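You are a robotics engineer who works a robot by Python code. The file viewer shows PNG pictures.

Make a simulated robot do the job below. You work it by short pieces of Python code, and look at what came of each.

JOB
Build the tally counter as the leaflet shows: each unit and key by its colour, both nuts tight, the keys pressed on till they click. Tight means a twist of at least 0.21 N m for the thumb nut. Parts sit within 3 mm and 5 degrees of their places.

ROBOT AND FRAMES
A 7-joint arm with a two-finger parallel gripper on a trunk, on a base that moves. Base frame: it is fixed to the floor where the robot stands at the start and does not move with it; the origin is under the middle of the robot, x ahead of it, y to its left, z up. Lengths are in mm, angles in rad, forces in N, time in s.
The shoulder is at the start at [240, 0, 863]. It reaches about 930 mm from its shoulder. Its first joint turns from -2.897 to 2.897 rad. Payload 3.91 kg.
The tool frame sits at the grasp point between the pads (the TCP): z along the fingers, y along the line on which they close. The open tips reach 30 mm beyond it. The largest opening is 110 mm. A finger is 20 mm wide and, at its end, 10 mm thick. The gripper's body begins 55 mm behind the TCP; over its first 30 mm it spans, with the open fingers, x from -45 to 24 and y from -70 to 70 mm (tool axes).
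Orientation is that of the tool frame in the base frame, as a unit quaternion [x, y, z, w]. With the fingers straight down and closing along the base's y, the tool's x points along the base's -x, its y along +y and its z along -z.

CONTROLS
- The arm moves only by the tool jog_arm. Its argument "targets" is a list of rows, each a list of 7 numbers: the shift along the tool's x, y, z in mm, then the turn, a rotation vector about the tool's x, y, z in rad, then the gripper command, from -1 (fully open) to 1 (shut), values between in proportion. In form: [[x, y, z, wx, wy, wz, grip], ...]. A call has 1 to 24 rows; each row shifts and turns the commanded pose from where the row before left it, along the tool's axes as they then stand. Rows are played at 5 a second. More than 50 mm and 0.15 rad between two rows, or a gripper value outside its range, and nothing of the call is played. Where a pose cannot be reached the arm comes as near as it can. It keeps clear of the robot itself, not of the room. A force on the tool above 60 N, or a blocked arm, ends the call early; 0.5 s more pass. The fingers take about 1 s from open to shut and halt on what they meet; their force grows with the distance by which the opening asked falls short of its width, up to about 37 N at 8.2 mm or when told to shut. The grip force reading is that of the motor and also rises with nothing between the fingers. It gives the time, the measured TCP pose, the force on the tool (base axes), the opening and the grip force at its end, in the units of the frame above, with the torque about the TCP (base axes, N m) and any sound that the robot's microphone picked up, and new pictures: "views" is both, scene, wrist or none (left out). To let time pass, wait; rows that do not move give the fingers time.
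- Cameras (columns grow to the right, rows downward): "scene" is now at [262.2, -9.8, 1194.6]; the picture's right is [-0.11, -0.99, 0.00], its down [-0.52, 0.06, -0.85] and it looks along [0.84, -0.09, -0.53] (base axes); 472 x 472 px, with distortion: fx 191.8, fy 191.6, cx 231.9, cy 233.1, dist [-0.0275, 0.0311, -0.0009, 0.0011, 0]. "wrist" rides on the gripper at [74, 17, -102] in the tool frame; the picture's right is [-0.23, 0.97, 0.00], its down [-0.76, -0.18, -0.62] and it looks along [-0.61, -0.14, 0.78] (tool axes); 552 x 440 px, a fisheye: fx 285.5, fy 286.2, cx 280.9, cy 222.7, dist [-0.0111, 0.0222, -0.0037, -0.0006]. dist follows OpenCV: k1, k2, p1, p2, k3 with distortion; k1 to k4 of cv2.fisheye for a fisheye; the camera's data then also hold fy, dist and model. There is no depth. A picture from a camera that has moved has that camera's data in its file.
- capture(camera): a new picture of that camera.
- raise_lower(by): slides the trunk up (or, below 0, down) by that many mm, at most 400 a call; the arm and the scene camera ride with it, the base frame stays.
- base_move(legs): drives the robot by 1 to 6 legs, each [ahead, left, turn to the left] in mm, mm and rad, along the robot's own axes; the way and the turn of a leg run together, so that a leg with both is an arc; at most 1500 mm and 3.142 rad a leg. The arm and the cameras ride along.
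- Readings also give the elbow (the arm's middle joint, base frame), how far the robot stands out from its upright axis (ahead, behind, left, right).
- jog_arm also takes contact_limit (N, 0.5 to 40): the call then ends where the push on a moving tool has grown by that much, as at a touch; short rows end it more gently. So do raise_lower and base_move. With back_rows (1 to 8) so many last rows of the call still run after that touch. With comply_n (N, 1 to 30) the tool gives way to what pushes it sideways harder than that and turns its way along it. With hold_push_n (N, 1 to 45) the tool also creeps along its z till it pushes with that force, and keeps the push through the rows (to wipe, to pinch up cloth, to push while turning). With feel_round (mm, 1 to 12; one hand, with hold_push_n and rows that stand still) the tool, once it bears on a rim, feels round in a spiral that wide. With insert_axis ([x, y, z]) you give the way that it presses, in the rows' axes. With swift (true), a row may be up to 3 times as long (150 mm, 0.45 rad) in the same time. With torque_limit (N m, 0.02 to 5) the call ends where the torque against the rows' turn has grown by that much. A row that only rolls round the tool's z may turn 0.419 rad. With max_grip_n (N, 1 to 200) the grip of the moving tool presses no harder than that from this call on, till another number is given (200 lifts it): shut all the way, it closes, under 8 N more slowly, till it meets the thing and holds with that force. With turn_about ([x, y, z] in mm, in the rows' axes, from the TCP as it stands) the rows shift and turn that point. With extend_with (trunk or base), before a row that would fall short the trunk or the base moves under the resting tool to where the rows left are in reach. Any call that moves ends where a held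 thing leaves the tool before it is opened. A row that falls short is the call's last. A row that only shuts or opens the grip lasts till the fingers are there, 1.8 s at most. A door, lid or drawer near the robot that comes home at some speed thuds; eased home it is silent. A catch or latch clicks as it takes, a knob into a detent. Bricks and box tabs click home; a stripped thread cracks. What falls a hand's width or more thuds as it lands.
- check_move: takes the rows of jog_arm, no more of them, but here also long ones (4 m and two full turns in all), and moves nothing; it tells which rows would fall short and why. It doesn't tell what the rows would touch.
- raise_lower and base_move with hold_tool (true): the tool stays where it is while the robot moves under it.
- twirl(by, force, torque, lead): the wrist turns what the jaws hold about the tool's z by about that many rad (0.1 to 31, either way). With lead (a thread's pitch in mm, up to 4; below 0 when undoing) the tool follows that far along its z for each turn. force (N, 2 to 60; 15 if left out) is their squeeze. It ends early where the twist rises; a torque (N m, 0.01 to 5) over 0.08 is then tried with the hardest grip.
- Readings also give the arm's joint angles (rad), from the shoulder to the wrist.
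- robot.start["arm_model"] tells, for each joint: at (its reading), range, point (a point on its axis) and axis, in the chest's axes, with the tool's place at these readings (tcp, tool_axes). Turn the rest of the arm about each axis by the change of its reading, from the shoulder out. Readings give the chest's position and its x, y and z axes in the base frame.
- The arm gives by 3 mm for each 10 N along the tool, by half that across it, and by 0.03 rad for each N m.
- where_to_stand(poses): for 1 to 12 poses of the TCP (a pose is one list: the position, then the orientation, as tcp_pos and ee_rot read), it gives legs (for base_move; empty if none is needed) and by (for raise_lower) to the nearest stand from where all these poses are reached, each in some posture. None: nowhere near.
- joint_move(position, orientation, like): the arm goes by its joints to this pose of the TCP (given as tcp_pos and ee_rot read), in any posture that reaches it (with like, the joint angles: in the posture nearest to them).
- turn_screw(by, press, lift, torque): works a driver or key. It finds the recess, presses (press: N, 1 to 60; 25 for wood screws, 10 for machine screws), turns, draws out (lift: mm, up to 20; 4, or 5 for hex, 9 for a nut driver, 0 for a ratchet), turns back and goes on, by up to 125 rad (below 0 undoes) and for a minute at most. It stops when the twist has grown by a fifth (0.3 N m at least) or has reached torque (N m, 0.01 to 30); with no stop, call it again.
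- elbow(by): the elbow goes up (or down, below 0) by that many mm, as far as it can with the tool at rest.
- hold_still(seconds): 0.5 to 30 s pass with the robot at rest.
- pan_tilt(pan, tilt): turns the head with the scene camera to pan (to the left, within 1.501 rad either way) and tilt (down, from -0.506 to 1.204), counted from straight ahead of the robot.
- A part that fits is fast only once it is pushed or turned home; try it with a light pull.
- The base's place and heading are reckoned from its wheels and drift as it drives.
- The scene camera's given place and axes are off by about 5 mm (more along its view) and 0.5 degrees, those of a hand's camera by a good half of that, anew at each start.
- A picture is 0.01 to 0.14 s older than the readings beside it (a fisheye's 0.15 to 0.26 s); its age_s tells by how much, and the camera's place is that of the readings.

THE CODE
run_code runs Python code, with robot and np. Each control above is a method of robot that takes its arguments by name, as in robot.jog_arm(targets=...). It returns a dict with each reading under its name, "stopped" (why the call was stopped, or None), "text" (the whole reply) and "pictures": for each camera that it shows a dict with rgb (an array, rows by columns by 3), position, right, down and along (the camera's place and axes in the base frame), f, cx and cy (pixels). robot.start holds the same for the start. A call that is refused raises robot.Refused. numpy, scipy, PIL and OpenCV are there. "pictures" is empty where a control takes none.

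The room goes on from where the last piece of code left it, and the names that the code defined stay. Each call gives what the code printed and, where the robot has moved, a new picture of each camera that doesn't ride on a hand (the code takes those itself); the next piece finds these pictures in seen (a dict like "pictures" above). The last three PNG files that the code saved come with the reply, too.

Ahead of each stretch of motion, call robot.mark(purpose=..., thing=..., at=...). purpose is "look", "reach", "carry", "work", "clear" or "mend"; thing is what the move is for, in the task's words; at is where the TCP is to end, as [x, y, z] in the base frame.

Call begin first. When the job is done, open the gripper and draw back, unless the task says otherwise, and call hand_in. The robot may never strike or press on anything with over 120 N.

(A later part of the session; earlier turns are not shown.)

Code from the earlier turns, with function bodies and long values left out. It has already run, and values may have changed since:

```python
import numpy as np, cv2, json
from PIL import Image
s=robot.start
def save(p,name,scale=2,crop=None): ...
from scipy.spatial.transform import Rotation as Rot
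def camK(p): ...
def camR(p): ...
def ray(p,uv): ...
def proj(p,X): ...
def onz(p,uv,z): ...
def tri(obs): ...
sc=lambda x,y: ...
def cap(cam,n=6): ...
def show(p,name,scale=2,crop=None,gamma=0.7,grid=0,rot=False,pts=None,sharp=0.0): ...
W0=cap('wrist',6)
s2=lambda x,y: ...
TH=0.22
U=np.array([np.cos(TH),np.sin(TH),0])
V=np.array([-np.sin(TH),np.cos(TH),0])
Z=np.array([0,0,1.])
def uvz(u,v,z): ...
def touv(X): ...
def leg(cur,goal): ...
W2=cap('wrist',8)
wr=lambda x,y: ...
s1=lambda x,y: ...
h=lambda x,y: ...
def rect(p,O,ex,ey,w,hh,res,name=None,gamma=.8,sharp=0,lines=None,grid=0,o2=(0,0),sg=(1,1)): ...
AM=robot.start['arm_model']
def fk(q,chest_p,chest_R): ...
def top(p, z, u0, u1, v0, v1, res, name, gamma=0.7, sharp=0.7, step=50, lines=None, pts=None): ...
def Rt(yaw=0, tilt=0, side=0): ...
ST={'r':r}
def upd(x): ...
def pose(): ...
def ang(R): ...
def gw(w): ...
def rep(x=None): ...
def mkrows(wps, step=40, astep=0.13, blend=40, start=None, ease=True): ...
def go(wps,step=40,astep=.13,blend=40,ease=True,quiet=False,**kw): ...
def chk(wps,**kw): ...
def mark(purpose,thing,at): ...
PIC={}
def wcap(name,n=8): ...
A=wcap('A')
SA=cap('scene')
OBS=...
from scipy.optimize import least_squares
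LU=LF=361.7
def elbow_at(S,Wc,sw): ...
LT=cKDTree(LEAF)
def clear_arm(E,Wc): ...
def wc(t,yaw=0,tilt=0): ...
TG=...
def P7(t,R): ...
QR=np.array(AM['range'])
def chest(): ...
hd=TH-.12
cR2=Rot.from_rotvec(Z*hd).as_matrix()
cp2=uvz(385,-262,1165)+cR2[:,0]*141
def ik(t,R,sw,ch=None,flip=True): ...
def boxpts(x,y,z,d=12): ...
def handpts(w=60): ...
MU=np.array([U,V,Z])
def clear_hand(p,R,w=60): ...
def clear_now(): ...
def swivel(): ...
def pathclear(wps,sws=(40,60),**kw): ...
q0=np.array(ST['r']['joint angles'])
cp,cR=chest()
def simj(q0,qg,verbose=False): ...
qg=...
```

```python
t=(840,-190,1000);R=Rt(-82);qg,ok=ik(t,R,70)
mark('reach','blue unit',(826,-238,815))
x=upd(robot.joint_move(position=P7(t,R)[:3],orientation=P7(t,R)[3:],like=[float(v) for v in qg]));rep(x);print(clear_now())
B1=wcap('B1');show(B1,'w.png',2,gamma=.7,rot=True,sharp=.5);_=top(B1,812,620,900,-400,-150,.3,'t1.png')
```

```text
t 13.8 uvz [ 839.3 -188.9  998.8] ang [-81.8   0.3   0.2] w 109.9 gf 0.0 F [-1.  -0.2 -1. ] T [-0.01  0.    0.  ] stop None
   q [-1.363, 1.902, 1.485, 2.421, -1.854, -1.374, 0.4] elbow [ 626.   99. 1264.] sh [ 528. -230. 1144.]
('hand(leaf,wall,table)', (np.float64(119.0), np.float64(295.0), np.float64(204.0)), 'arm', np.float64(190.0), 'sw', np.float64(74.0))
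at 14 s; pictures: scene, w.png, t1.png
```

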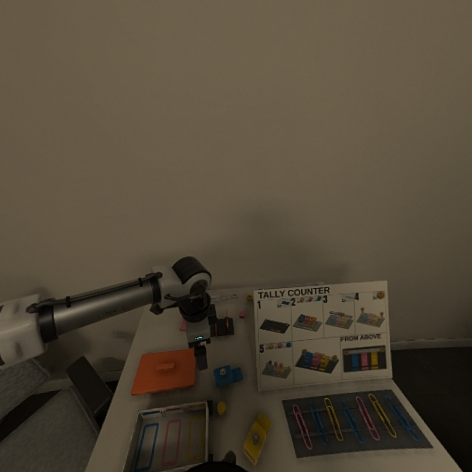

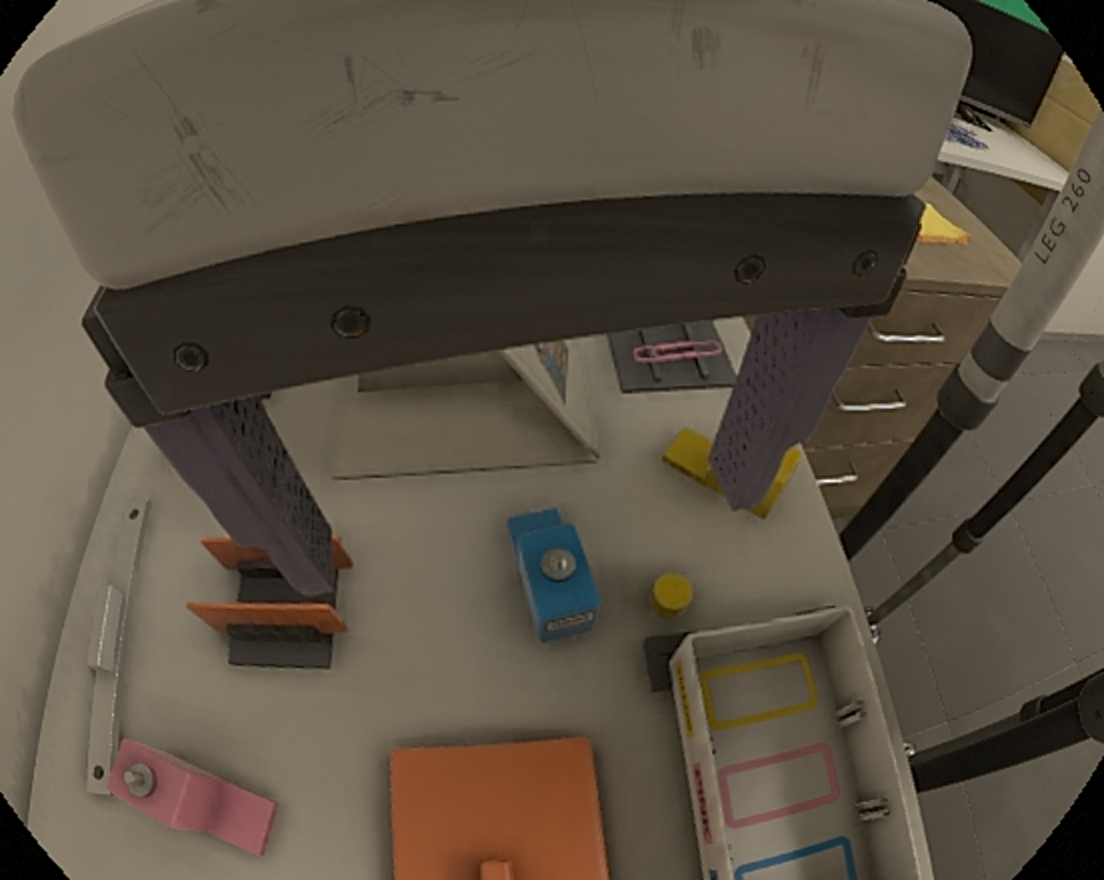

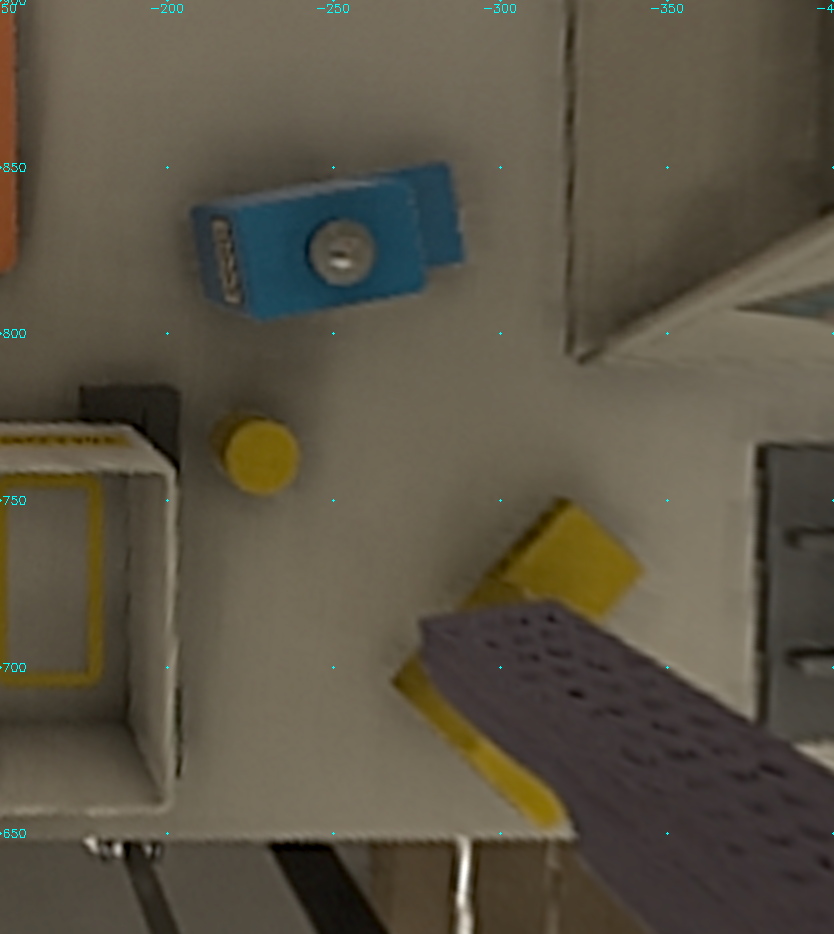

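```python
X,e=tri([(B1,wr(558,565)),(W2,wr(338,747))]);print(touv(X),e)
x=go([((826,-238,900),Rt(-81),72)]);print(clear_now())
B2=wcap('B2');show(B2,'w.png',2,gamma=.7,rot=True,sharp=.5);show(B2,'b2.png',8,(200,30,350,170),gamma=.7,grid=10,sharp=.5);show(B1,'b1.png',10,(195,100,315,200),gamma=.7,grid=10,sharp=.5)
```

```text
[ 825.779 -244.81   826.6  ] [[0.2, 0.1], [0.0, -0.1]]
t 14.9 uvz [ 826.3 -239.3  902.5] ang [-81.2  -0.1  -0.5] w 72.3 gf 0.1 F [ 0.6 -0.7  0.3] T [0.01 0.02 0.  ] stop None
   q [-1.141, 1.806, 1.789, 2.473, -1.555, -1.253, 0.129] elbow [ 704.   80. 1218.] sh [ 528. -230. 1143.]
   > joints allow a turn about the tool's z of: [2.793, -3.142]
('hand(leaf,wall,table)', (np.float64(63.0), np.float64(307.0), np.float64(107.0)), 'arm', np.float64(109.0), 'sw', np.float64(73.0))
at 15 s; pictures: scene, w.png, b2.png, b1.png
```

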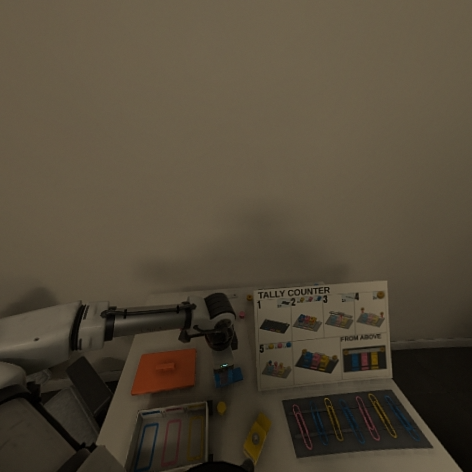

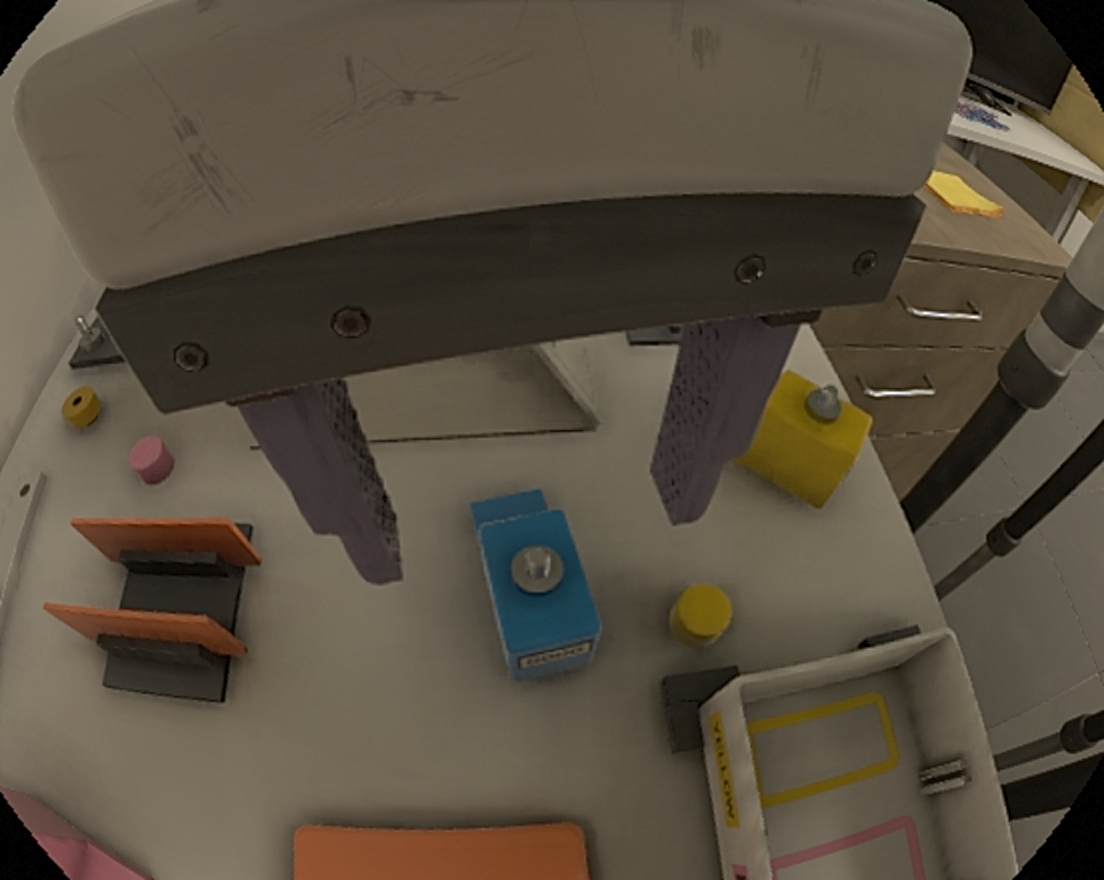

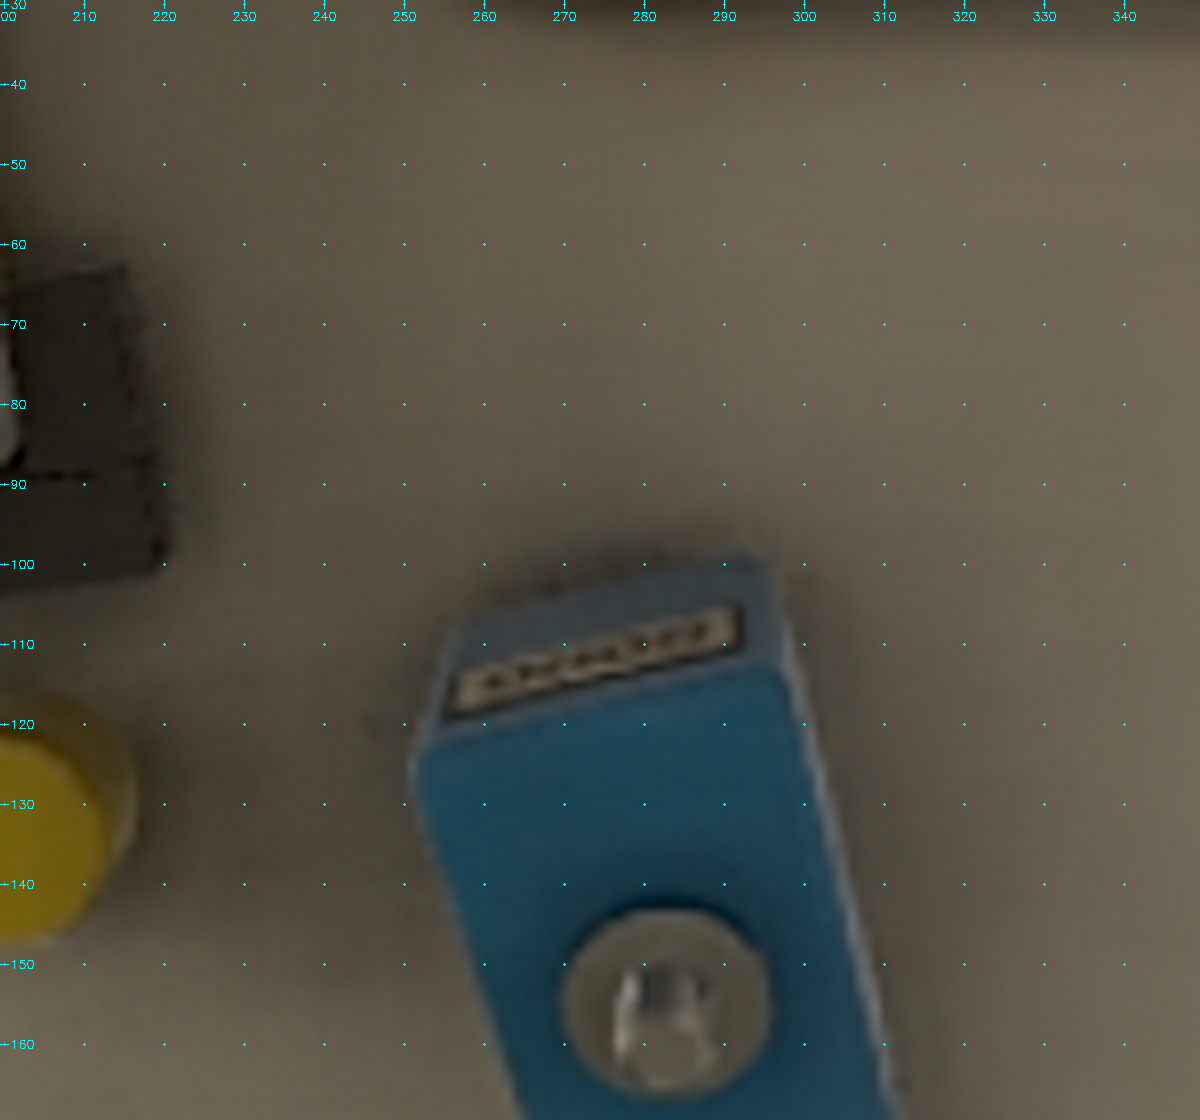

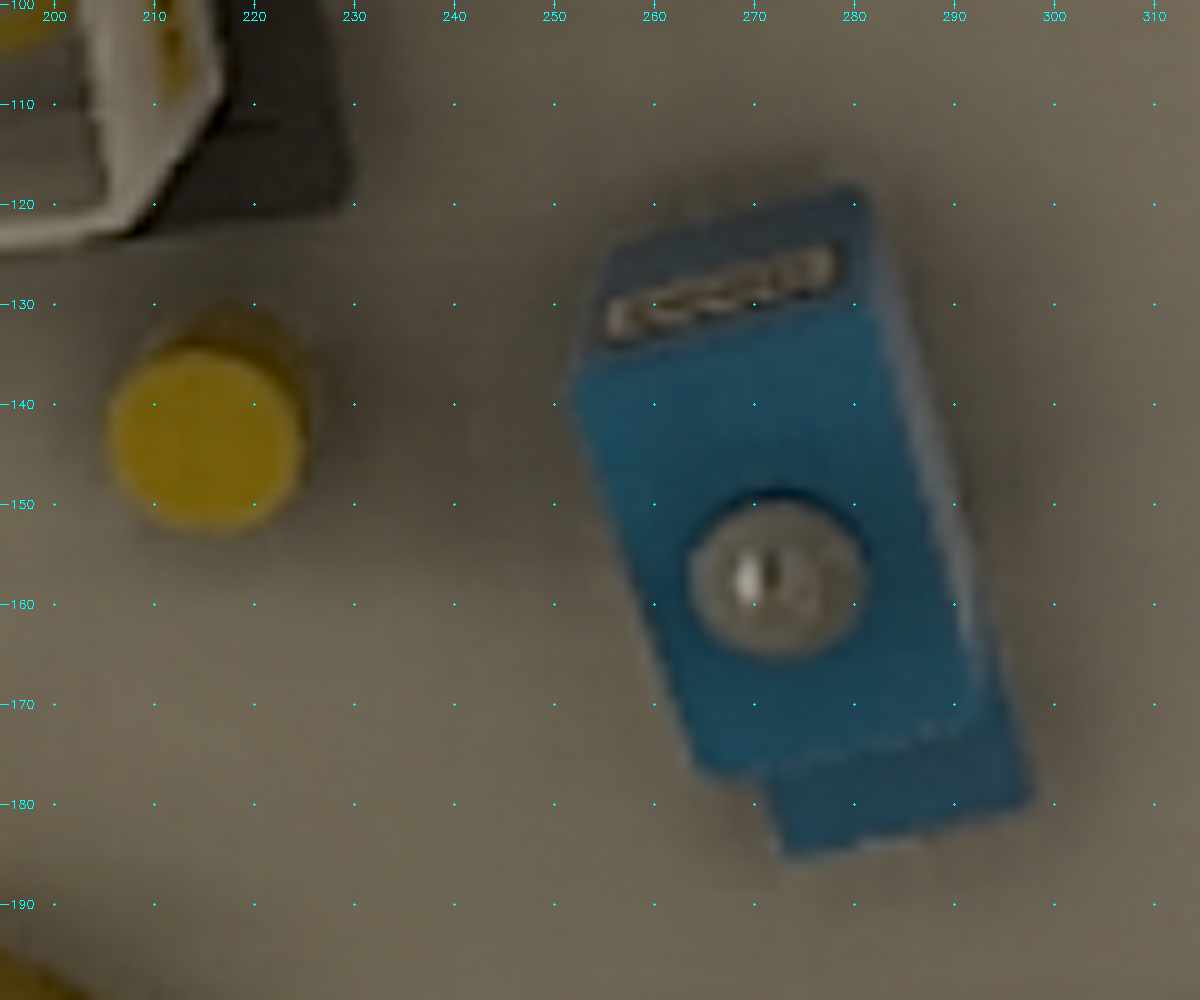

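```python
from scipy.ndimage import map_coordinates
W0['tcp']=np.array(s['tcp_pos']);W0['R']=Rot.from_quat(s['ee_rot']).as_matrix()
for p in (W0,W2,A,B1,B2): print((p['R'].T@(p['position']-p['tcp'])).round(2), Rot.from_matrix(p['R'].T@camR(p)).as_rotvec().round(4).tolist())
c=robot.capture(camera='wrist');print(c.keys(),c['pictures']['wrist']['position'],B2['position'])
def P3(q): return np.atleast_2d(np.array(q,float))@MU   # uvz -> xyz
def pj(p,q): return proj(p,P3(q))
def bp(p,uv,z): return touv(onz(p,uv,z))
def edges(p,pts,nrm,rng=3,pol=0):
    im=np.sqrt(p['rgb'].astype(float)/255)
    ts=np.arange(-rng-1,rng+1.01,.25);xy=pts[:,None,:]+ts[None,:,None]*nrm[:,None,:]
    tan=np.c_[-nrm[:,1],nrm[:,0]]
    pr=np.mean([np.stack([map_coordinates(im[...,c],[xy[...,1]+o*tan[:,None,1],xy[...,0]+o*tan[:,None,0]],order=3,mode='nearest',prefilter=False) for c in range(3)],-1) for o in (-.7,0,.7)],0)
    d=pr[:,4:]-pr[:,:-4];g=np.linalg.norm(d,axis=2) if pol==0 else pol*d.sum(2)/1.7;tt=ts[2:-2]
    i=np.clip(g.argmax(1),1,len(tt)-2);ar=np.arange(len(pts));a,b,c=g[ar,i-1],g[ar,i],g[ar,i+1]
    off=tt[i]+.25*np.clip((a-c)/(2*(a-2*b+c)-1e-9),-1,1)
    return pts+off[:,None]*nrm,b
def circ(c,r,a): return np.c_[c[0]+r*np.cos(a),c[1]+r*np.sin(a),np.full(len(a),c[2])]
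def fitcirc(p,c,r,arc=(0,360),rng=2.5,pol=0,fixr=False,n=48):
    # arc: degrees, counted from the direction away from the camera
    c=np.array(c,float);cp_=touv(p['position']);a0=np.arctan2(c[1]-cp_[1],c[0]-cp_[0]);a=a0+np.radians(np.linspace(*arc,n))
    for it in range(3):
        P=pj(p,circ(c,r,a));T=pj(p,circ(c,r,a+.01))-P;N=np.c_[T[:,1],-T[:,0]];N/=np.linalg.norm(N,axis=1)[:,None]
        N*=np.sign(((P-pj(p,c))*N).sum(1))[:,None]
        E,wt=edges(p,P,N,rng if it==0 else min(rng,1.25),pol);Q=np.array([bp(p,e,c[2]) for e in E]);wt=np.clip(wt/np.median(wt),0,1)
        px=np.linalg.norm(c-cp_)/p['f']
        f=lambda x:wt*(np.hypot(Q[:,0]-x[0],Q[:,1]-x[1])-(r if fixr else x[2]))
        so=least_squares(f,[c[0],c[1],r],loss='cauchy',f_scale=.3*px);c[:2]=so.x[:2];r=r if fixr else so.x[2]
    return c,r,np.median(np.abs(so.fun)),E
def tiles(items,name,half=22,scale=7,cols=5,gamma=.6):
    T=[]
    for lab,p,uv,lines in items:
        x0,y0=int(round(uv[0]))-half,int(round(uv[1]))-half
        im=np.pad(p['rgb'],((100,100),(100,100),(0,0)))[y0+100:y0+100+2*half,x0+100:x0+100+2*half].astype(np.float32)/255
        im=np.ascontiguousarray((np.clip(cv2.resize(im,None,fx=scale,fy=scale,interpolation=cv2.INTER_CUBIC),0,1)**gamma*255).astype(np.uint8))
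        for l in lines:
            for q in np.atleast_2d(l): cv2.circle(im,(int(round((q[0]-x0+.5)*scale-.5)),int(round((q[1]-y0+.5)*scale-.5))),1,(0,255,0),-1)
        cv2.putText(im,lab,(3,14),0,.5,(255,255,255),1);T.append(im)
    while len(T)%cols: T.append(T[0]*0)
    Image.fromarray(np.vstack([np.hstack(T[i:i+cols]) for i in range(0,len(T),cols)])).save(name)
CI={'ykey':(790,12.3,{'W2':wr(347,812),'B1':(215,143.7),'B2':wr(705,609)}),
'bcol':(826,9.3,{'W2':wr(338,747),'B1':(272.3,157.6),'B2':(283,154.8)}),
'pcol':(826,9.3,{'W2':wr(237,571),'B1':wr(139,779),'A':wr(72,747)}),
'ycol':(826,9.3,{'B2':wr(824,405)}),
'nutL':(783,4,{'W2':(335,184.2),'A':(376.4,107.8),'B2':wr(77,402)}),
'barR':(772,4.7,{'W2':(358.7,185.9),'A':wr(282,650),'B1':wr(134,514),'B2':wr(25,489)}),
'barL':(772,4.7,{'A':wr(106,686),'B1':wr(98,772)}),
'pkey':(790,12.3,{'A':wr(309,764),'B2':wr(148,452)}),
'bkey':(790,12.3,{'A':(191.6,167.2),'W2':(219.2,215.4)})}
items=[]
for n,(z,r_,o) in CI.items():
    OBS[n]={}
    for k,uv in o.items():
        p=PIC[k];c,rr,e,E=fitcirc(p,bp(p,uv,z),r_,rng=1.5);OBS[n][k]=tuple(pj(p,c)[0]);print(n,k,c.round(1),round(rr,2),round(e,2));items.append((n+k,p,uv,[pj(p,circ(c,rr,np.linspace(0,6.28,20)))]))
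tiles(items,'t.png',half=18,scale=6,cols=6)
show(B2,'b2.png',8,(235,90,335,200),gamma=.6,grid=10,sharp=.5);show(B2,'b3.png',10,(105,175,195,265),gamma=.6,grid=10,sharp=.5)
```

```text
[  74.27   15.24 -102.03] [-0.478, -0.603, 1.7254]
[  73.34   17.06 -103.1 ] [-0.4759, -0.6018, 1.7239]
[  72.89   17.18 -102.57] [-0.4781, -0.6024, 1.7219]
[  72.34   16.66 -103.5 ] [-0.4765, -0.6026, 1.7227]
[  72.19   16.8  -102.33] [-0.4801, -0.6024, 1.7263]
dict_keys(['stopped', 'text', 'taken', 'pictures']) [ 848.7   20.3 1004.8] [ 848.7   20.3 1004.8]
ykey W2 [ 757.3 -234.1  790. ] 12.07 0.15
ykey B1 [ 757.2 -236.6  790. ] 10.94 0.19
ykey B2 [ 759.1 -240.2  790. ] 11.05 0.13
bcol W2 [ 825.6 -242.9  826. ] 9.27 0.19
bcol B1 [ 825.4 -246.1  826. ] 9.2 0.13
bcol B2 [ 826.4 -248.9  826. ] 9.02 0.08
pcol W2 [1050.6 -124.3  826. ] 8.48 0.39
pcol B1 [1056.5 -122.6  826. ] 9.07 0.11
pcol A [1058.4 -121.6  826. ] 12.19 0.67
ycol B2 [ 688.8 -316.   826. ] 9.18 0.35
nutL W2 [1124.3 -378.4  783. ] 3.97 0.11
nutL A [1126.6 -376.   783. ] 3.64 0.08
nutL B2 [1130.1 -392.7  783. ] 3.67 0.16
barR W2 [1148.8 -313.3  772. ] 3.68 0.18
barR A [1150.7 -310.7  772. ] 3.81 0.09
barR B1 [1154.4 -324.8  772. ] 4.22 0.13
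barR B2 [1156.8 -327.7  772. ] 4.37 0.14
barL A [1128.9 -112.2  772. ] 3.97 0.07
barL B1 [1133.9 -123.1  772. ] 4.6 0.09
pkey A [1043.4 -333.5  790. ] 11.48 0.1
pkey B2 [1038.9 -338.8  790. ] 11.6 0.19
bkey A [1160.3 -709.2  790. ] 11.67 0.16
bkey W2 [1148. -706.  790.] 14.74 1.54
at 15 s; pictures: t.png, b2.png, b3.png
```

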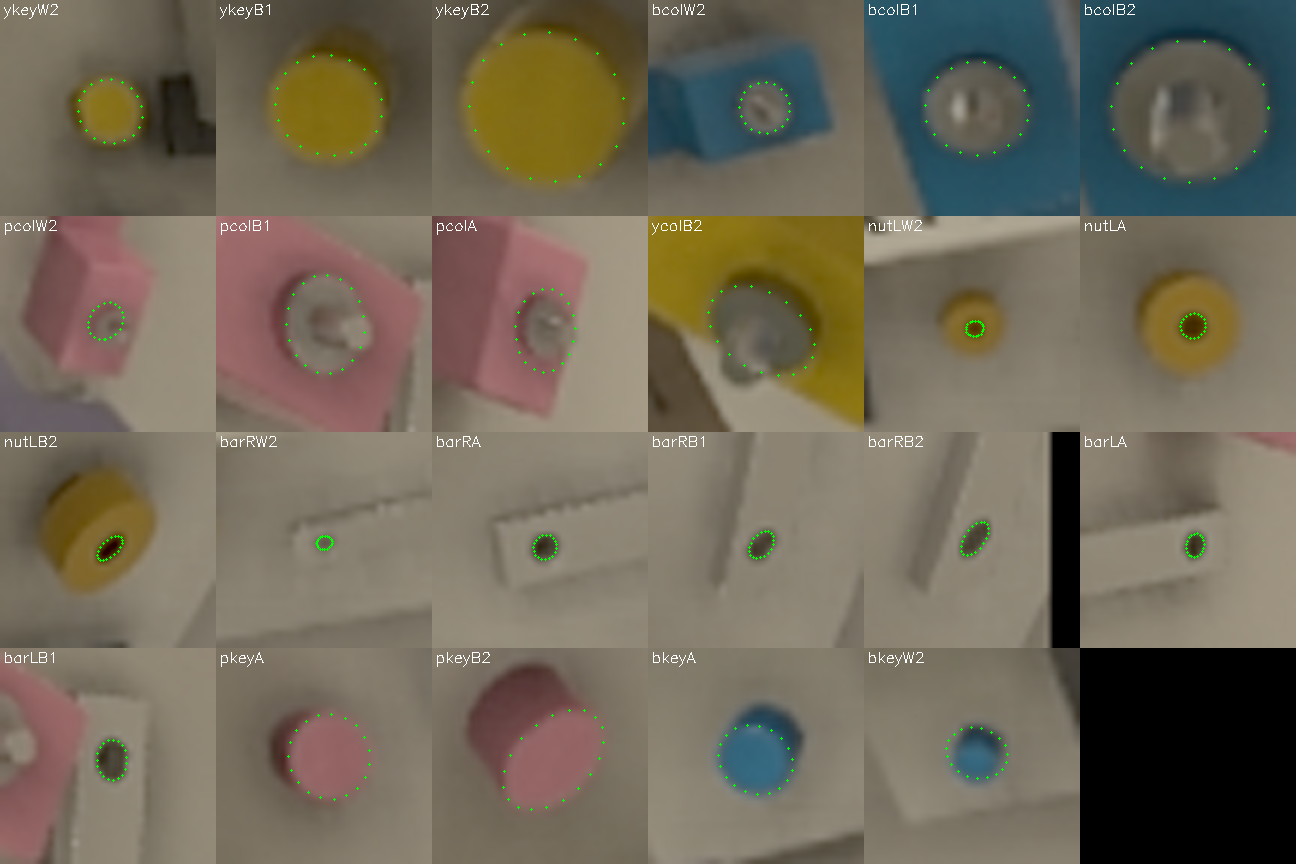

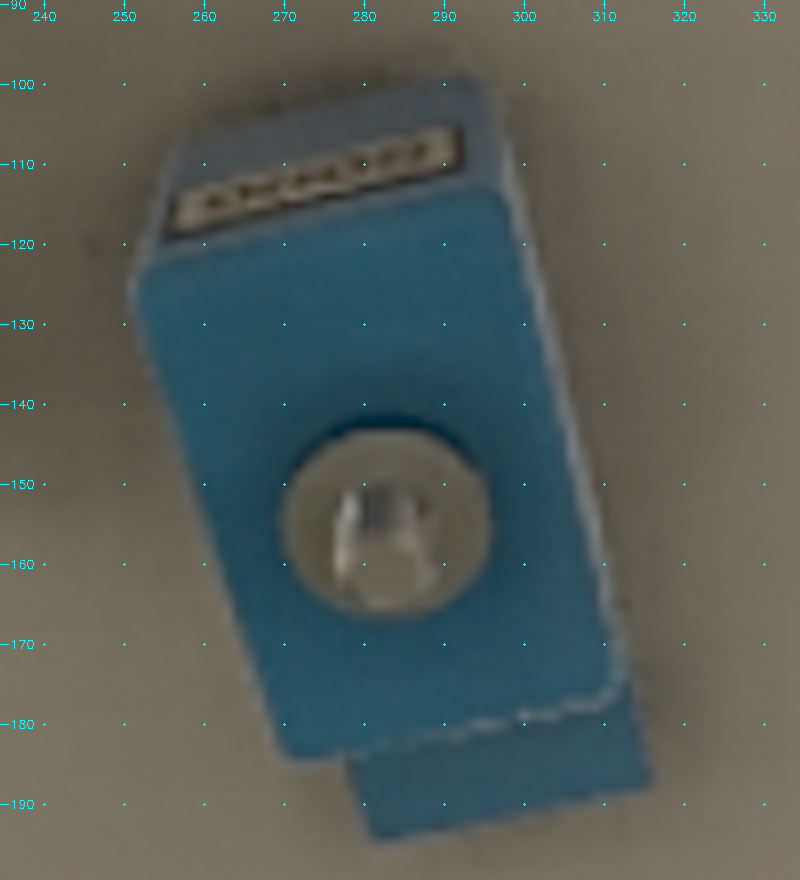

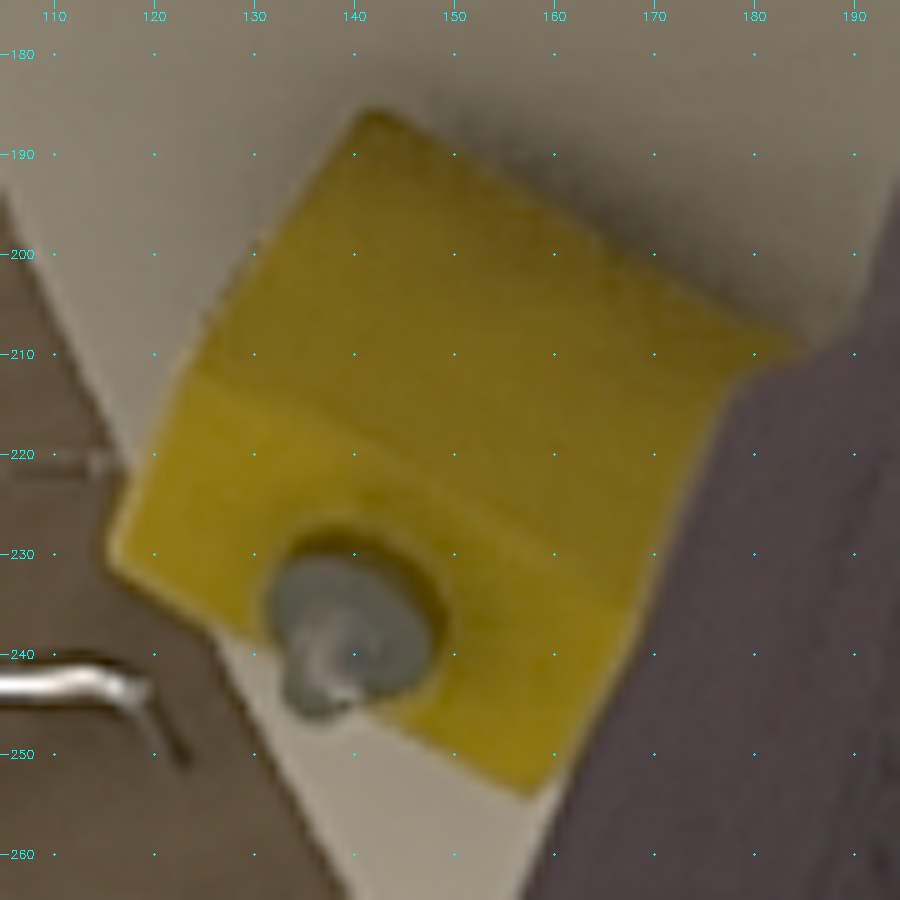

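```python
TM0=np.array([73.5,17,-102.4]);RM0=Rot.from_rotvec([-0.4777,-0.6024,1.724]).as_matrix()
for n,k in [('pcol','W2'),('pcol','A'),('bkey','W2'),('ycol','B2')]: OBS[n].pop(k,None)
OBS['bkey']['W2']=(219.2,215.4);OBS.pop('pink',None)
OBS['leafBL']={'W2':wr(444,777),'B1':wr(599,459),'B2':wr(599,428)}
OBS['lidA']={'W2':wr(277,680),'B1':wr(390,748),'B2':wr(294,825)}
OBS['lidB']={'W2':wr(280,767),'B1':wr(590,738),'B2':wr(582,822)}
OBS['rackA']={'W2':wr(311,644),'B1':wr(331,668),'B2':wr(224,702)}
OBS['rackB']={'B1':wr(228,664),'B2':wr(103,687)}
OBS['fin1']={'A':wr(175,760),'B1':wr(186,606),'B2':wr(44,606)}
OBS['fin2']={'A':wr(221,758),'B1':wr(201,541),'B2':wr(72,522),'W2':wr(351,564)}
OBS['mat']={'W2':wr(507,792),'B1':wr(621,392),'B2':wr(628,346)}
OBS['btail1']={'B1':(273.2,185.5),'B2':(280.9,194.9),'W2':(419.5-70.1,99.5-36.6)}
OBS['btail2']={'B1':(298.2,180.2),'B2':(316.3,187.9),'W2':(419.5-66.1,99.5-22.5)}
OBS['plBL']['B2']=wr(70,363)
SIG={n:.3 for n in CI};SIG.update(bkey=.8,ykey=.5,btail1=.5,btail2=.5,plBL=.5,plBR=.5)
def nominal(p):
    if 'p0' not in p: p['p0']=np.array(p['position'],float);p['R0']=camR(p)
    Rtool=p['R0']@RM0.T; return p['p0']-Rtool@TM0,Rtool
def setcam(p,mount,d=np.zeros(6),base=None):
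    t,R=nominal(p);t=t+d[:3];R=Rot.from_rotvec(d[3:]).as_matrix()@R
    if base is not None:
        Rb=Rot.from_rotvec(Z*base[2]).as_matrix();c=uvz(1000,-400,0);t=Rb@(t-c)+c+uvz(base[0],base[1],0);R=Rb@R
    p['position']=t+R@(TM0+mount[:3]);C=R@Rot.from_rotvec(mount[3:6]).as_matrix()@RM0
    p['right'],p['down'],p['along']=C.T;p['T']=t;p['TR']=R
MOUNT=np.zeros(6);PT={}
def BA(keys,verbose=True,sp=.6,sr=.002,extra=None):
    global MOUNT
    names=[n for n,o in OBS.items() if sum(k in keys for k in o)>=2]
    for k in keys: setcam(PIC[k],MOUNT)
    X0=np.array([touv(tri([(PIC[k],v) for k,v in OBS[n].items() if k in keys])[0]) for n in names]);nk=len(keys)
    idx={k:[i for i,n in enumerate(names) if k in OBS[n]] for k in keys}
    def f(x,parts=False):
        X=x[6+6*nk:].reshape(-1,3);res=[x[:3]/2,x[3:6]/.004];E={}
        for j,k in enumerate(keys):
            d=x[6+6*j:12+6*j];setcam(PIC[k],x[:6],d);res+=[d[:3]/sp,d[3:]/sr]
            e=pj(PIC[k],X[idx[k]])-np.array([OBS[names[i]][k] for i in idx[k]]);E[k]=e
            e=e/np.array([SIG.get(names[i],.8) for i in idx[k]])[:,None];res.append((e/(1+(e/2.5)**2)**.25).ravel())
        if extra: res.append(extra(x[:6],dict(zip(names,X))))
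        return E if parts else np.concatenate(res)
    so=least_squares(f,np.r_[MOUNT,np.zeros(6*nk),X0.ravel()],x_scale='jac');x=so.x;MOUNT=x[:6].copy();E=f(x,True)
    sd=np.sqrt(np.diag(np.linalg.inv(so.jac.T@so.jac)))
    print('cost',round(so.cost,1),'mount',x[:3].round(2),np.degrees(x[3:6]).round(2),'+-',sd[:3].round(2),np.degrees(sd[3:6]).round(2))
    for j,k in enumerate(keys): print(k,x[6+6*j:9+6*j].round(1),np.degrees(x[9+6*j:12+6*j]).round(2),end='; ')
    print()
    X=x[6+6*nk:].reshape(-1,3);S_=sd[6+6*nk:].reshape(-1,3)
    for i,n in enumerate(names):
        PT[n]=X[i]
        if verbose is True or (verbose and n in verbose): print(n,X[i].round(1),S_[i].round(1),{k:round(float(np.linalg.norm(E[k][idx[k].index(i)])),1) for k in keys if i in idx[k]})
BA(['W2','A','B1','B2'])
```

```text
cost 25.2 mount [ 4.25 -1.67  0.09] [ 0.02 -0.27 -0.32] +- [1.29 1.14 2.  ] [0.15 0.14 0.19]
W2 [0.1 0.  0.1] [-0.06 -0.14  0.04]; A [-0.1 -0.4  0. ] [ 0.07  0.11 -0.11]; B1 [ 0.7 -0.9 -0.8] [-0.08  0.04  0.04]; B2 [-0.6  1.2  0.7] [ 0.02 -0.05  0.12]; 
nutL [1120.4 -379.3  791.6] [1.1 1.  2.6] {'W2': 0.1, 'A': 0.1, 'B2': 0.1}
plBL [1166.1 -429.6  782.8] [1.5 1.2 2.9] {'W2': 0.1, 'A': 0.6, 'B2': 0.5}
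plBR [1167.4 -660.3  780.6] [4.4 3.2 8.4] {'W2': 0.2, 'A': 0.1}
bkey [1160.9 -712.8  783.8] [ 6.1  5.6 11.9] {'W2': 0.2, 'A': 0.1}
corner [ 1208.2 -2192.6    15.8] [16.9 68.1 52.1] {'W2': 0.9, 'A': 0.7}
cornertop [ 1225.9 -2226.9    96.3] [17.  67.1 47.3] {'W2': 0.6, 'A': 0.5}
leafTR [ 936.1 -763.5 1042. ] [2.  2.9 3.2] {'W2': 0.4, 'A': 0.2}
barR [1143.7 -315.2  782.2] [1.1 1.  2.6] {'W2': 0.2, 'A': 0.1, 'B1': 0.2, 'B2': 0.0}
ykey [ 756.3 -236.8  789.1] [1.3 1.4 2.9] {'W2': 0.1, 'B1': 0.6, 'B2': 0.4}
bcol [ 824.3 -244.9  826. ] [1.  1.2 2.6] {'W2': 0.0, 'B1': 0.1, 'B2': 0.1}
barL [1122.1 -120.   781.8] [1.4 1.1 2.9] {'A': 0.2, 'B1': 0.2}
pkey [1039.8 -334.5  789.6] [1.  1.  2.5] {'A': 0.2, 'B2': 0.1}
leafBL [ 784.9 -346.5  775.9] [1.3 1.9 3.2] {'W2': 0.4, 'B1': 0.9, 'B2': 0.5}
lidA [ 924.7 -156.4  776.4] [1.7 1.1 4.5] {'W2': 1.3, 'B1': 0.4, 'B2': 0.6}
lidB [ 813.5 -157.9  777.1] [1.2 1.3 4.5] {'W2': 0.4, 'B1': 0.6, 'B2': 0.5}
rackA [ 962.8 -205.4  775.3] [1.8 1.2 4. ] {'W2': 0.7, 'B1': 0.2, 'B2': 0.3}
rackB [1035.1 -204.9  774.2] [4.1 1.6 5.7] {'B1': 0.2, 'B2': 0.1}
fin1 [1045.8 -227.7  816.7] [1.5 1.1 2.7] {'A': 0.7, 'B1': 0.8, 'B2': 0.2}
fin2 [1045.9 -272.1  816.6] [1.3 1.1 2.6] {'W2': 0.6, 'A': 0.3, 'B1': 0.4, 'B2': 0.1}
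mat [ 757.8 -410.8  774.1] [1.5 2.1 3. ] {'W2': 0.2, 'B1': 1.0, 'B2': 0.7}
btail1 [ 818.5 -307.2  780.8] [1.1 1.5 2.8] {'W2': 0.0, 'B1': 0.0, 'B2': 0.0}
btail2 [ 851.9 -302.1  779.9] [1.  1.4 2.9] {'W2': 0.2, 'B1': 0.2, 'B2': 0.1}
at 15 s; pictures: none, as the robot has not moved
```

```python
def pjt(p,q): return proj(p,np.atleast_2d(np.array(q,float))@p['TR'].T+p['T'])
def flines(p):
    w=p['w']/2;L=[]
    for sg in (1,-1):
        L.append(pjt(p,[[10,sg*w,z] for z in np.linspace(-50,30,9)]+[[-10,sg*w,z] for z in np.linspace(30,-50,9)]));L.append(pjt(p,[[10,sg*w,30],[10,sg*(w+10),30],[10,sg*(w+10),10]]))
    return L
ims=[]
for p,c in [(B1,(160,175,215,245)),(B1,(370,130,425,200)),(B2,(185,168,240,238)),(B2,(335,135,390,205))]:
    show(p,'x.png',7,c,gamma=.5,grid=10,pts=flines(p));a_=np.array(Image.open('x.png'));show(p,'x.png',7,c,gamma=.5,grid=10,sharp=.7);ims.append(np.vstack([a_,np.array(Image.open('x.png'))]))
Image.fromarray(np.hstack(ims)).save('x.png')
```

```text
at 15 s; pictures: x.png
```

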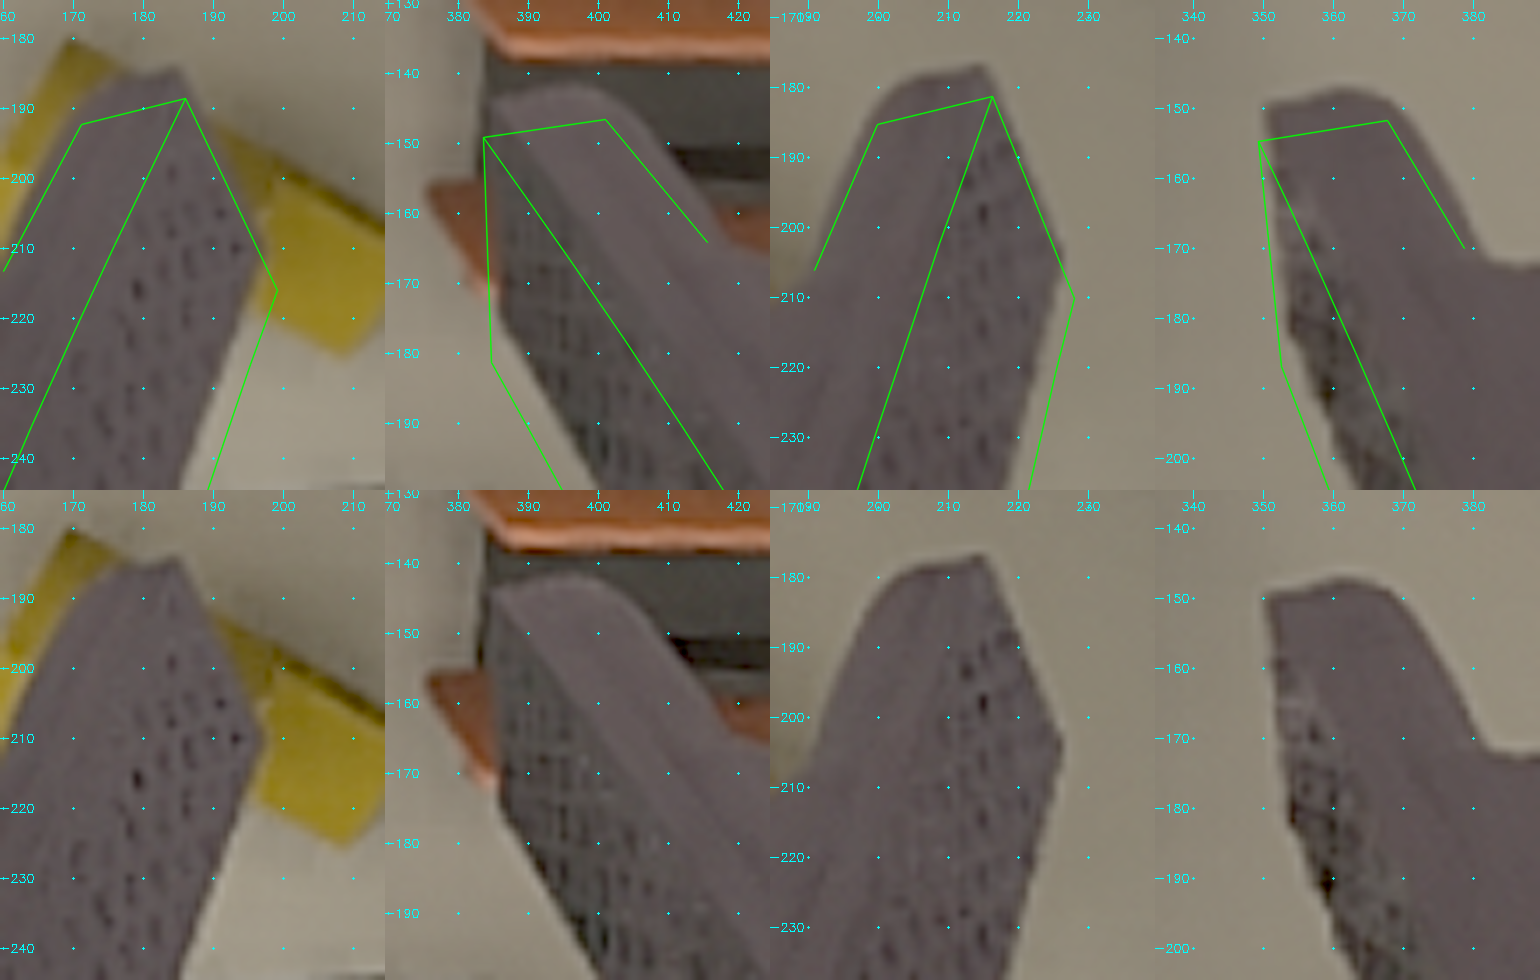

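```python
def toolcam(mount):
    C=Rot.from_rotvec(mount[3:6]).as_matrix()@RM0
    return dict(position=TM0+mount[:3],right=C[:,0],down=C[:,1],along=C[:,2],f=A['f'],fy=A['fy'],cx=A['cx'],cy=A['cy'],dist=A['dist'],model='fisheye')
FC=[(109.9,-1,1,(184.8,183.6)),(109.9,-1,-1,(197.5,210.5)),(109.9,1,1,(384.3,144)),(109.9,1,-1,(385.7,175)),(72.3,-1,1,(215.2,176.4)),(72.3,-1,-1,(226.6,204)),(72.3,1,1,(350,149.2)),(72.3,1,-1,(353.3,181.5))]
def blob(p,uv,r):
    g=p['rgb'].astype(float).mean(2);c=np.array(uv,float)
    for _ in range(4):
        yy,xx=np.mgrid[:g.shape[0],:g.shape[1]];d=np.hypot(xx-c[0],yy-c[1]);bg=np.median(g[(d>r)&(d<r+2)]);fg=np.percentile(g[d<r],20)
        w=np.clip(((bg-g)/(bg-fg)-.25)/.3,0,1)*(d<r);w=cv2.morphologyEx(w,cv2.MORPH_CLOSE,np.ones((7,7)));c=np.array([(w*xx).sum(),(w*yy).sum()])/w.sum()
    return c
BOLT=[blob(A,wr(*q),r_) for q,r_ in [((190,357),10.5),((350,322),12),((749,269),10),((864,262),8)]];print(np.array(BOLT))
def fing_res(m,X=None,pr=False):
    c=toolcam(m);UV=np.array([f[3] for f in FC])
    F=lambda y:(proj(c,[[sx*(10+y[0]),sy*(w/2+y[1]),30+y[2]] for w,sy,sx,_ in FC])-UV).ravel()/.5
    r0=F(np.zeros(3));J=np.array([F(e)-r0 for e in np.eye(3)]).T;Pm=np.diag(1/np.array([.4,.2,.4]));y=np.linalg.lstsq(np.vstack([J,Pm]),-np.r_[r0,0,0,0],rcond=None)[0]
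    Q=[]
    for b in BOLT:
        o,d=ray(c,b);Q.append(o+d*(24-o[0])/d[0])
    Q=np.array(Q);rb=np.r_[(Q[0,1]+Q[3,1])/.3,(Q[1,1]+Q[2,1])/.2,(Q[0,2]-Q[3,2])/.2,(Q[1,2]-Q[2,2])/.15]
    if pr: print(y,(r0+J@y).round(1),Q)
    return np.r_[r0+J@y,Pm@y,rb]
so=least_squares(lambda m:np.r_[fing_res(m),m[:3]/2,m[3:]/.004],np.zeros(6),x_scale='jac');print(so.x[:3],np.degrees(so.x[3:]),so.cost);_=fing_res(so.x,pr=True)
BA(['W2','A','B1','B2'],extra=fing_res);_=fing_res(MOUNT,pr=True)
```

```text
[[455.643 259.708]
 [375.348 275.956]
 [176.545 304.772]
 [119.293 307.857]]
[ 0.478 -3.193 -0.323] [-0.291 -0.113 -0.381] 12.798393278175825
[-0.395  0.051  0.014] [ 0.3  0.7  0.1  0.9  0.3 -0.9 -0.2  0.1  0.6 -0.   0.4  1.5 -0.1 -0.3 -0.1 -1.8] [[ 24.     43.942 -63.789]
 [ 24.     24.055 -63.337]
 [ 24.    -24.03  -63.742]
 [ 24.    -43.782 -63.584]]
cost 42.9 mount [ 0.88 -3.17 -0.92] [-0.26 -0.11 -0.46] +- [0.44 0.2  0.65] [0.06 0.12 0.08]
W2 [ 0.3 -0.4  0.1] [-0.2  -0.18 -0.01]; A [-0.7 -0.6 -0.2] [-0.01  0.2  -0.03]; B1 [ 0.6 -0.9 -0.8] [-0.07  0.03  0.06]; B2 [-0.2  1.9  0.9] [ 0.05 -0.09  0.17]; 
nutL [1120.  -379.3  794.8] [0.9 0.8 1.4] {'W2': 0.1, 'A': 0.2, 'B2': 0.1}
plBL [1165.5 -429.2  786.1] [1.3 1.  1.7] {'W2': 0.2, 'A': 0.5, 'B2': 0.4}
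plBR [1168.3 -659.   781.3] [4.2 3.  8.1] {'W2': 0.2, 'A': 0.1}
bkey [1162.3 -711.6  783.9] [ 5.9  5.5 11.7] {'W2': 0.1, 'A': 0.1}
corner [ 1214.8 -2206.6    -3.2] [15.5 68.3 52.4] {'W2': 0.7, 'A': 0.6}
cornertop [ 1233.2 -2242.2    77.5] [15.7 67.6 47.7] {'W2': 0.4, 'A': 0.4}
leafTR [ 939.2 -764.1 1042.1] [1.1 2.8 2.4] {'W2': 0.1, 'A': 0.0}
barR [1142.9 -315.4  785.8] [1.  0.8 1.3] {'W2': 0.2, 'A': 0.1, 'B1': 0.1, 'B2': 0.0}
ykey [ 758. -238.  793.] [0.8 0.8 2. ] {'W2': 0.4, 'B1': 0.7, 'B2': 0.6}
bcol [ 825.1 -245.8  829.9] [0.5 0.7 1.4] {'W2': 0.1, 'B1': 0.1, 'B2': 0.1}
barL [1120.8 -121.6  786.1] [1.3 0.9 1.7] {'A': 0.2, 'B1': 0.2}
pkey [1039.7 -335.   792.7] [0.8 0.8 1.2] {'A': 0.3, 'B2': 0.2}
leafBL [ 786.5 -346.9  778.6] [0.9 1.6 2.3] {'W2': 0.3, 'B1': 1.0, 'B2': 0.6}
lidA [ 924.3 -158.2  780.8] [1.5 0.8 3.8] {'W2': 1.0, 'B1': 0.3, 'B2': 0.4}
lidB [ 814.4 -160.   782.1] [0.7 0.8 4. ] {'W2': 0.5, 'B1': 0.8, 'B2': 0.7}
rackA [ 962.4 -206.7  779.3] [1.8 1.  3.4] {'W2': 0.9, 'B1': 0.2, 'B2': 0.4}
rackB [1034.5 -206.1  777.9] [4.  1.4 5.2] {'B1': 0.2, 'B2': 0.2}
fin1 [1045.2 -228.9  820. ] [1.4 0.9 1.6] {'A': 0.5, 'B1': 0.7, 'B2': 0.3}
fin2 [1045.5 -273.   819.8] [1.2 0.9 1.5] {'W2': 0.4, 'A': 0.3, 'B1': 0.3, 'B2': 0.2}
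mat [ 759.7 -411.   776. ] [1.  1.7 2.2] {'W2': 0.1, 'B1': 1.1, 'B2': 0.7}
btail1 [ 819.7 -307.7  784.1] [0.6 1.1 1.8] {'W2': 0.0, 'B1': 0.1, 'B2': 0.0}
btail2 [ 852.7 -302.6  783.4] [0.6 1.1 1.9] {'W2': 0.3, 'B1': 0.2, 'B2': 0.1}
[-0.348  0.222  0.043] [ 0.6  0.4  0.3  0.7  0.1 -0.4 -0.5  0.5  0.7 -0.1  0.4  1.4 -0.   0.  -0.1 -1.5] [[ 24.     44.285 -64.022]
 [ 24.     24.216 -63.598]
 [ 24.    -24.218 -64.084]
 [ 24.    -44.076 -63.957]]
at 15 s; pictures: none, as the robot has not moved
```

```python
def wcap(name,n=8):
    p=cap('wrist',n); p['tcp'],p['R']=pose(); p['w']=ST['r']['gripper_width'];p['base']=ST['r']['robot x, y, heading'];p['q']=ST['r']['joint angles'];p['chest']=chest(); PIC[name]=p; setcam(p,MOUNT)
    tp,tR,_,_=fk(p['q'],*p['chest'])
    print(name,'pic tool',touv(p['T']).round(1),ang(p['TR']).round(2),'| fk',touv(tp).round(1),ang(tR).round(2)); return p
def seg(a,b,n=12): return np.linspace(np.array(a,float),np.array(b,float),n)
def place(P,x):
    c,s_=np.cos(np.radians(x[3])),np.sin(np.radians(x[3]));P=np.atleast_2d(P);return np.c_[x[0]+c*P[:,0]-s_*P[:,1],x[1]+s_*P[:,0]+c*P[:,1],x[2]+P[:,2]]
def fitmodel(views,x0,sig,rngs=(4,2,1.25,1.25),verbose=True):
    # views: list of (picture, fn(x)->list of (uvz polyline, polarity)); sig: prior widths
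    x=np.array(x0,float);sig=np.array(sig,float)
    for rng in rngs:
        D=[]
        for p,fn in views:
            Es=[];Ns=[];Ws=[]
            for C,pol in fn(x):
                P=pj(p,C);T=np.gradient(P,axis=0);N=np.c_[T[:,1],-T[:,0]];N/=np.linalg.norm(N,axis=1)[:,None]
                E,w=edges(p,P,N,rng,pol);w=np.clip(w/np.median(w),0,1)*((P[:,0]>2)&(P[:,0]<549)&(P[:,1]>2));Es.append(E);Ns.append(N);Ws.append(w)
            D.append((np.vstack(Es),np.vstack(Ns),np.concatenate(Ws)))
        def f(y):
            r_=np.concatenate([((pj(p,np.vstack([c for c,_ in fn(y)]))-E)*N).sum(1)*w for (p,fn),(E,N,w) in zip(views,D)])/.5
            return np.r_[np.sign(r_)*np.sqrt(np.log1p(r_**2)),(y-x0)/sig]
        so=least_squares(f,x,diff_step=None,x_scale=1.);x=so.x
    sd=np.sqrt(np.diag(np.linalg.inv(so.jac.T@so.jac)))
    if verbose: print('fit',x.round(2),'sd',sd.round(2),'med px',round(float(np.median(np.abs(so.fun[:-len(x)])))*.5,2))
    return x
def overlay(p,curves,name,scale=6,pad=15,gamma=.6,rot=True,crop=None):
    P=[pj(p,c[0] if isinstance(c,tuple) else c) for c in curves];Q=np.vstack(P)
    crop=crop or (max(0,Q[:,0].min()-pad),max(0,Q[:,1].min()-pad),min(552,Q[:,0].max()+pad),min(440,Q[:,1].max()+pad));crop=[int(c) for c in crop]
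    show(p,name,scale,crop,gamma=gamma,sharp=.5);im=np.array(Image.open(name))
    for q in Q: cv2.circle(im,(int(round((q[0]-crop[0]+.5)*scale-.5)),int(round((q[1]-crop[1]+.5)*scale-.5))),1,(0,255,0),-1)
    if rot: im=im[::-1,::-1]
    Image.fromarray(im).save(name);return im
AA=np.linspace(0,2*np.pi,30)
def unitB(x):
    W=x[4]/2;return [(place(circ((0,0,0),x[5],AA),x),0),(place(seg((-22,W-.4,-3.8),(22,W-.4,-3.8)),x),0),(place(seg((-22,-W,-4.5),(22,-W,-4.5)),x),0),(place(seg((x[6],-14,-46.5),(x[6],14,-46.5)),x),0)]
import copy
Bq=dict(B2);setcam(Bq,MOUNT)
xb=fitmodel([(Bq,unitB)],[*bp(Bq,OBS['bcol']['B2'],829),-81,35,9,59],[5,5,.01,5,3,1,5]);_=overlay(Bq,unitB(xb),'x.png',8)
for k in ('A','B1','B2'): print(k,touv(nominal(PIC[k])[0]),touv(PIC[k]['tcp']))
_=top(Bq,826,780,870,-300,-200,.1,'t1.png',step=10)
```

```text
fit [ 825.12 -247.67  829.    -79.67   32.06    8.85   60.6 ] sd [0.08 0.11 0.01 0.38 0.18 0.09 0.21] med px 0.19
A [1051.061 -518.144 1130.001] [1050.382 -518.42  1129.8  ]
B1 [ 839.067 -190.058  999.877] [ 839.303 -188.914  998.8  ]
B2 [ 826.39  -240.727  902.509] [ 826.296 -239.29   902.5  ]
at 15 s; pictures: x.png, t1.png
```

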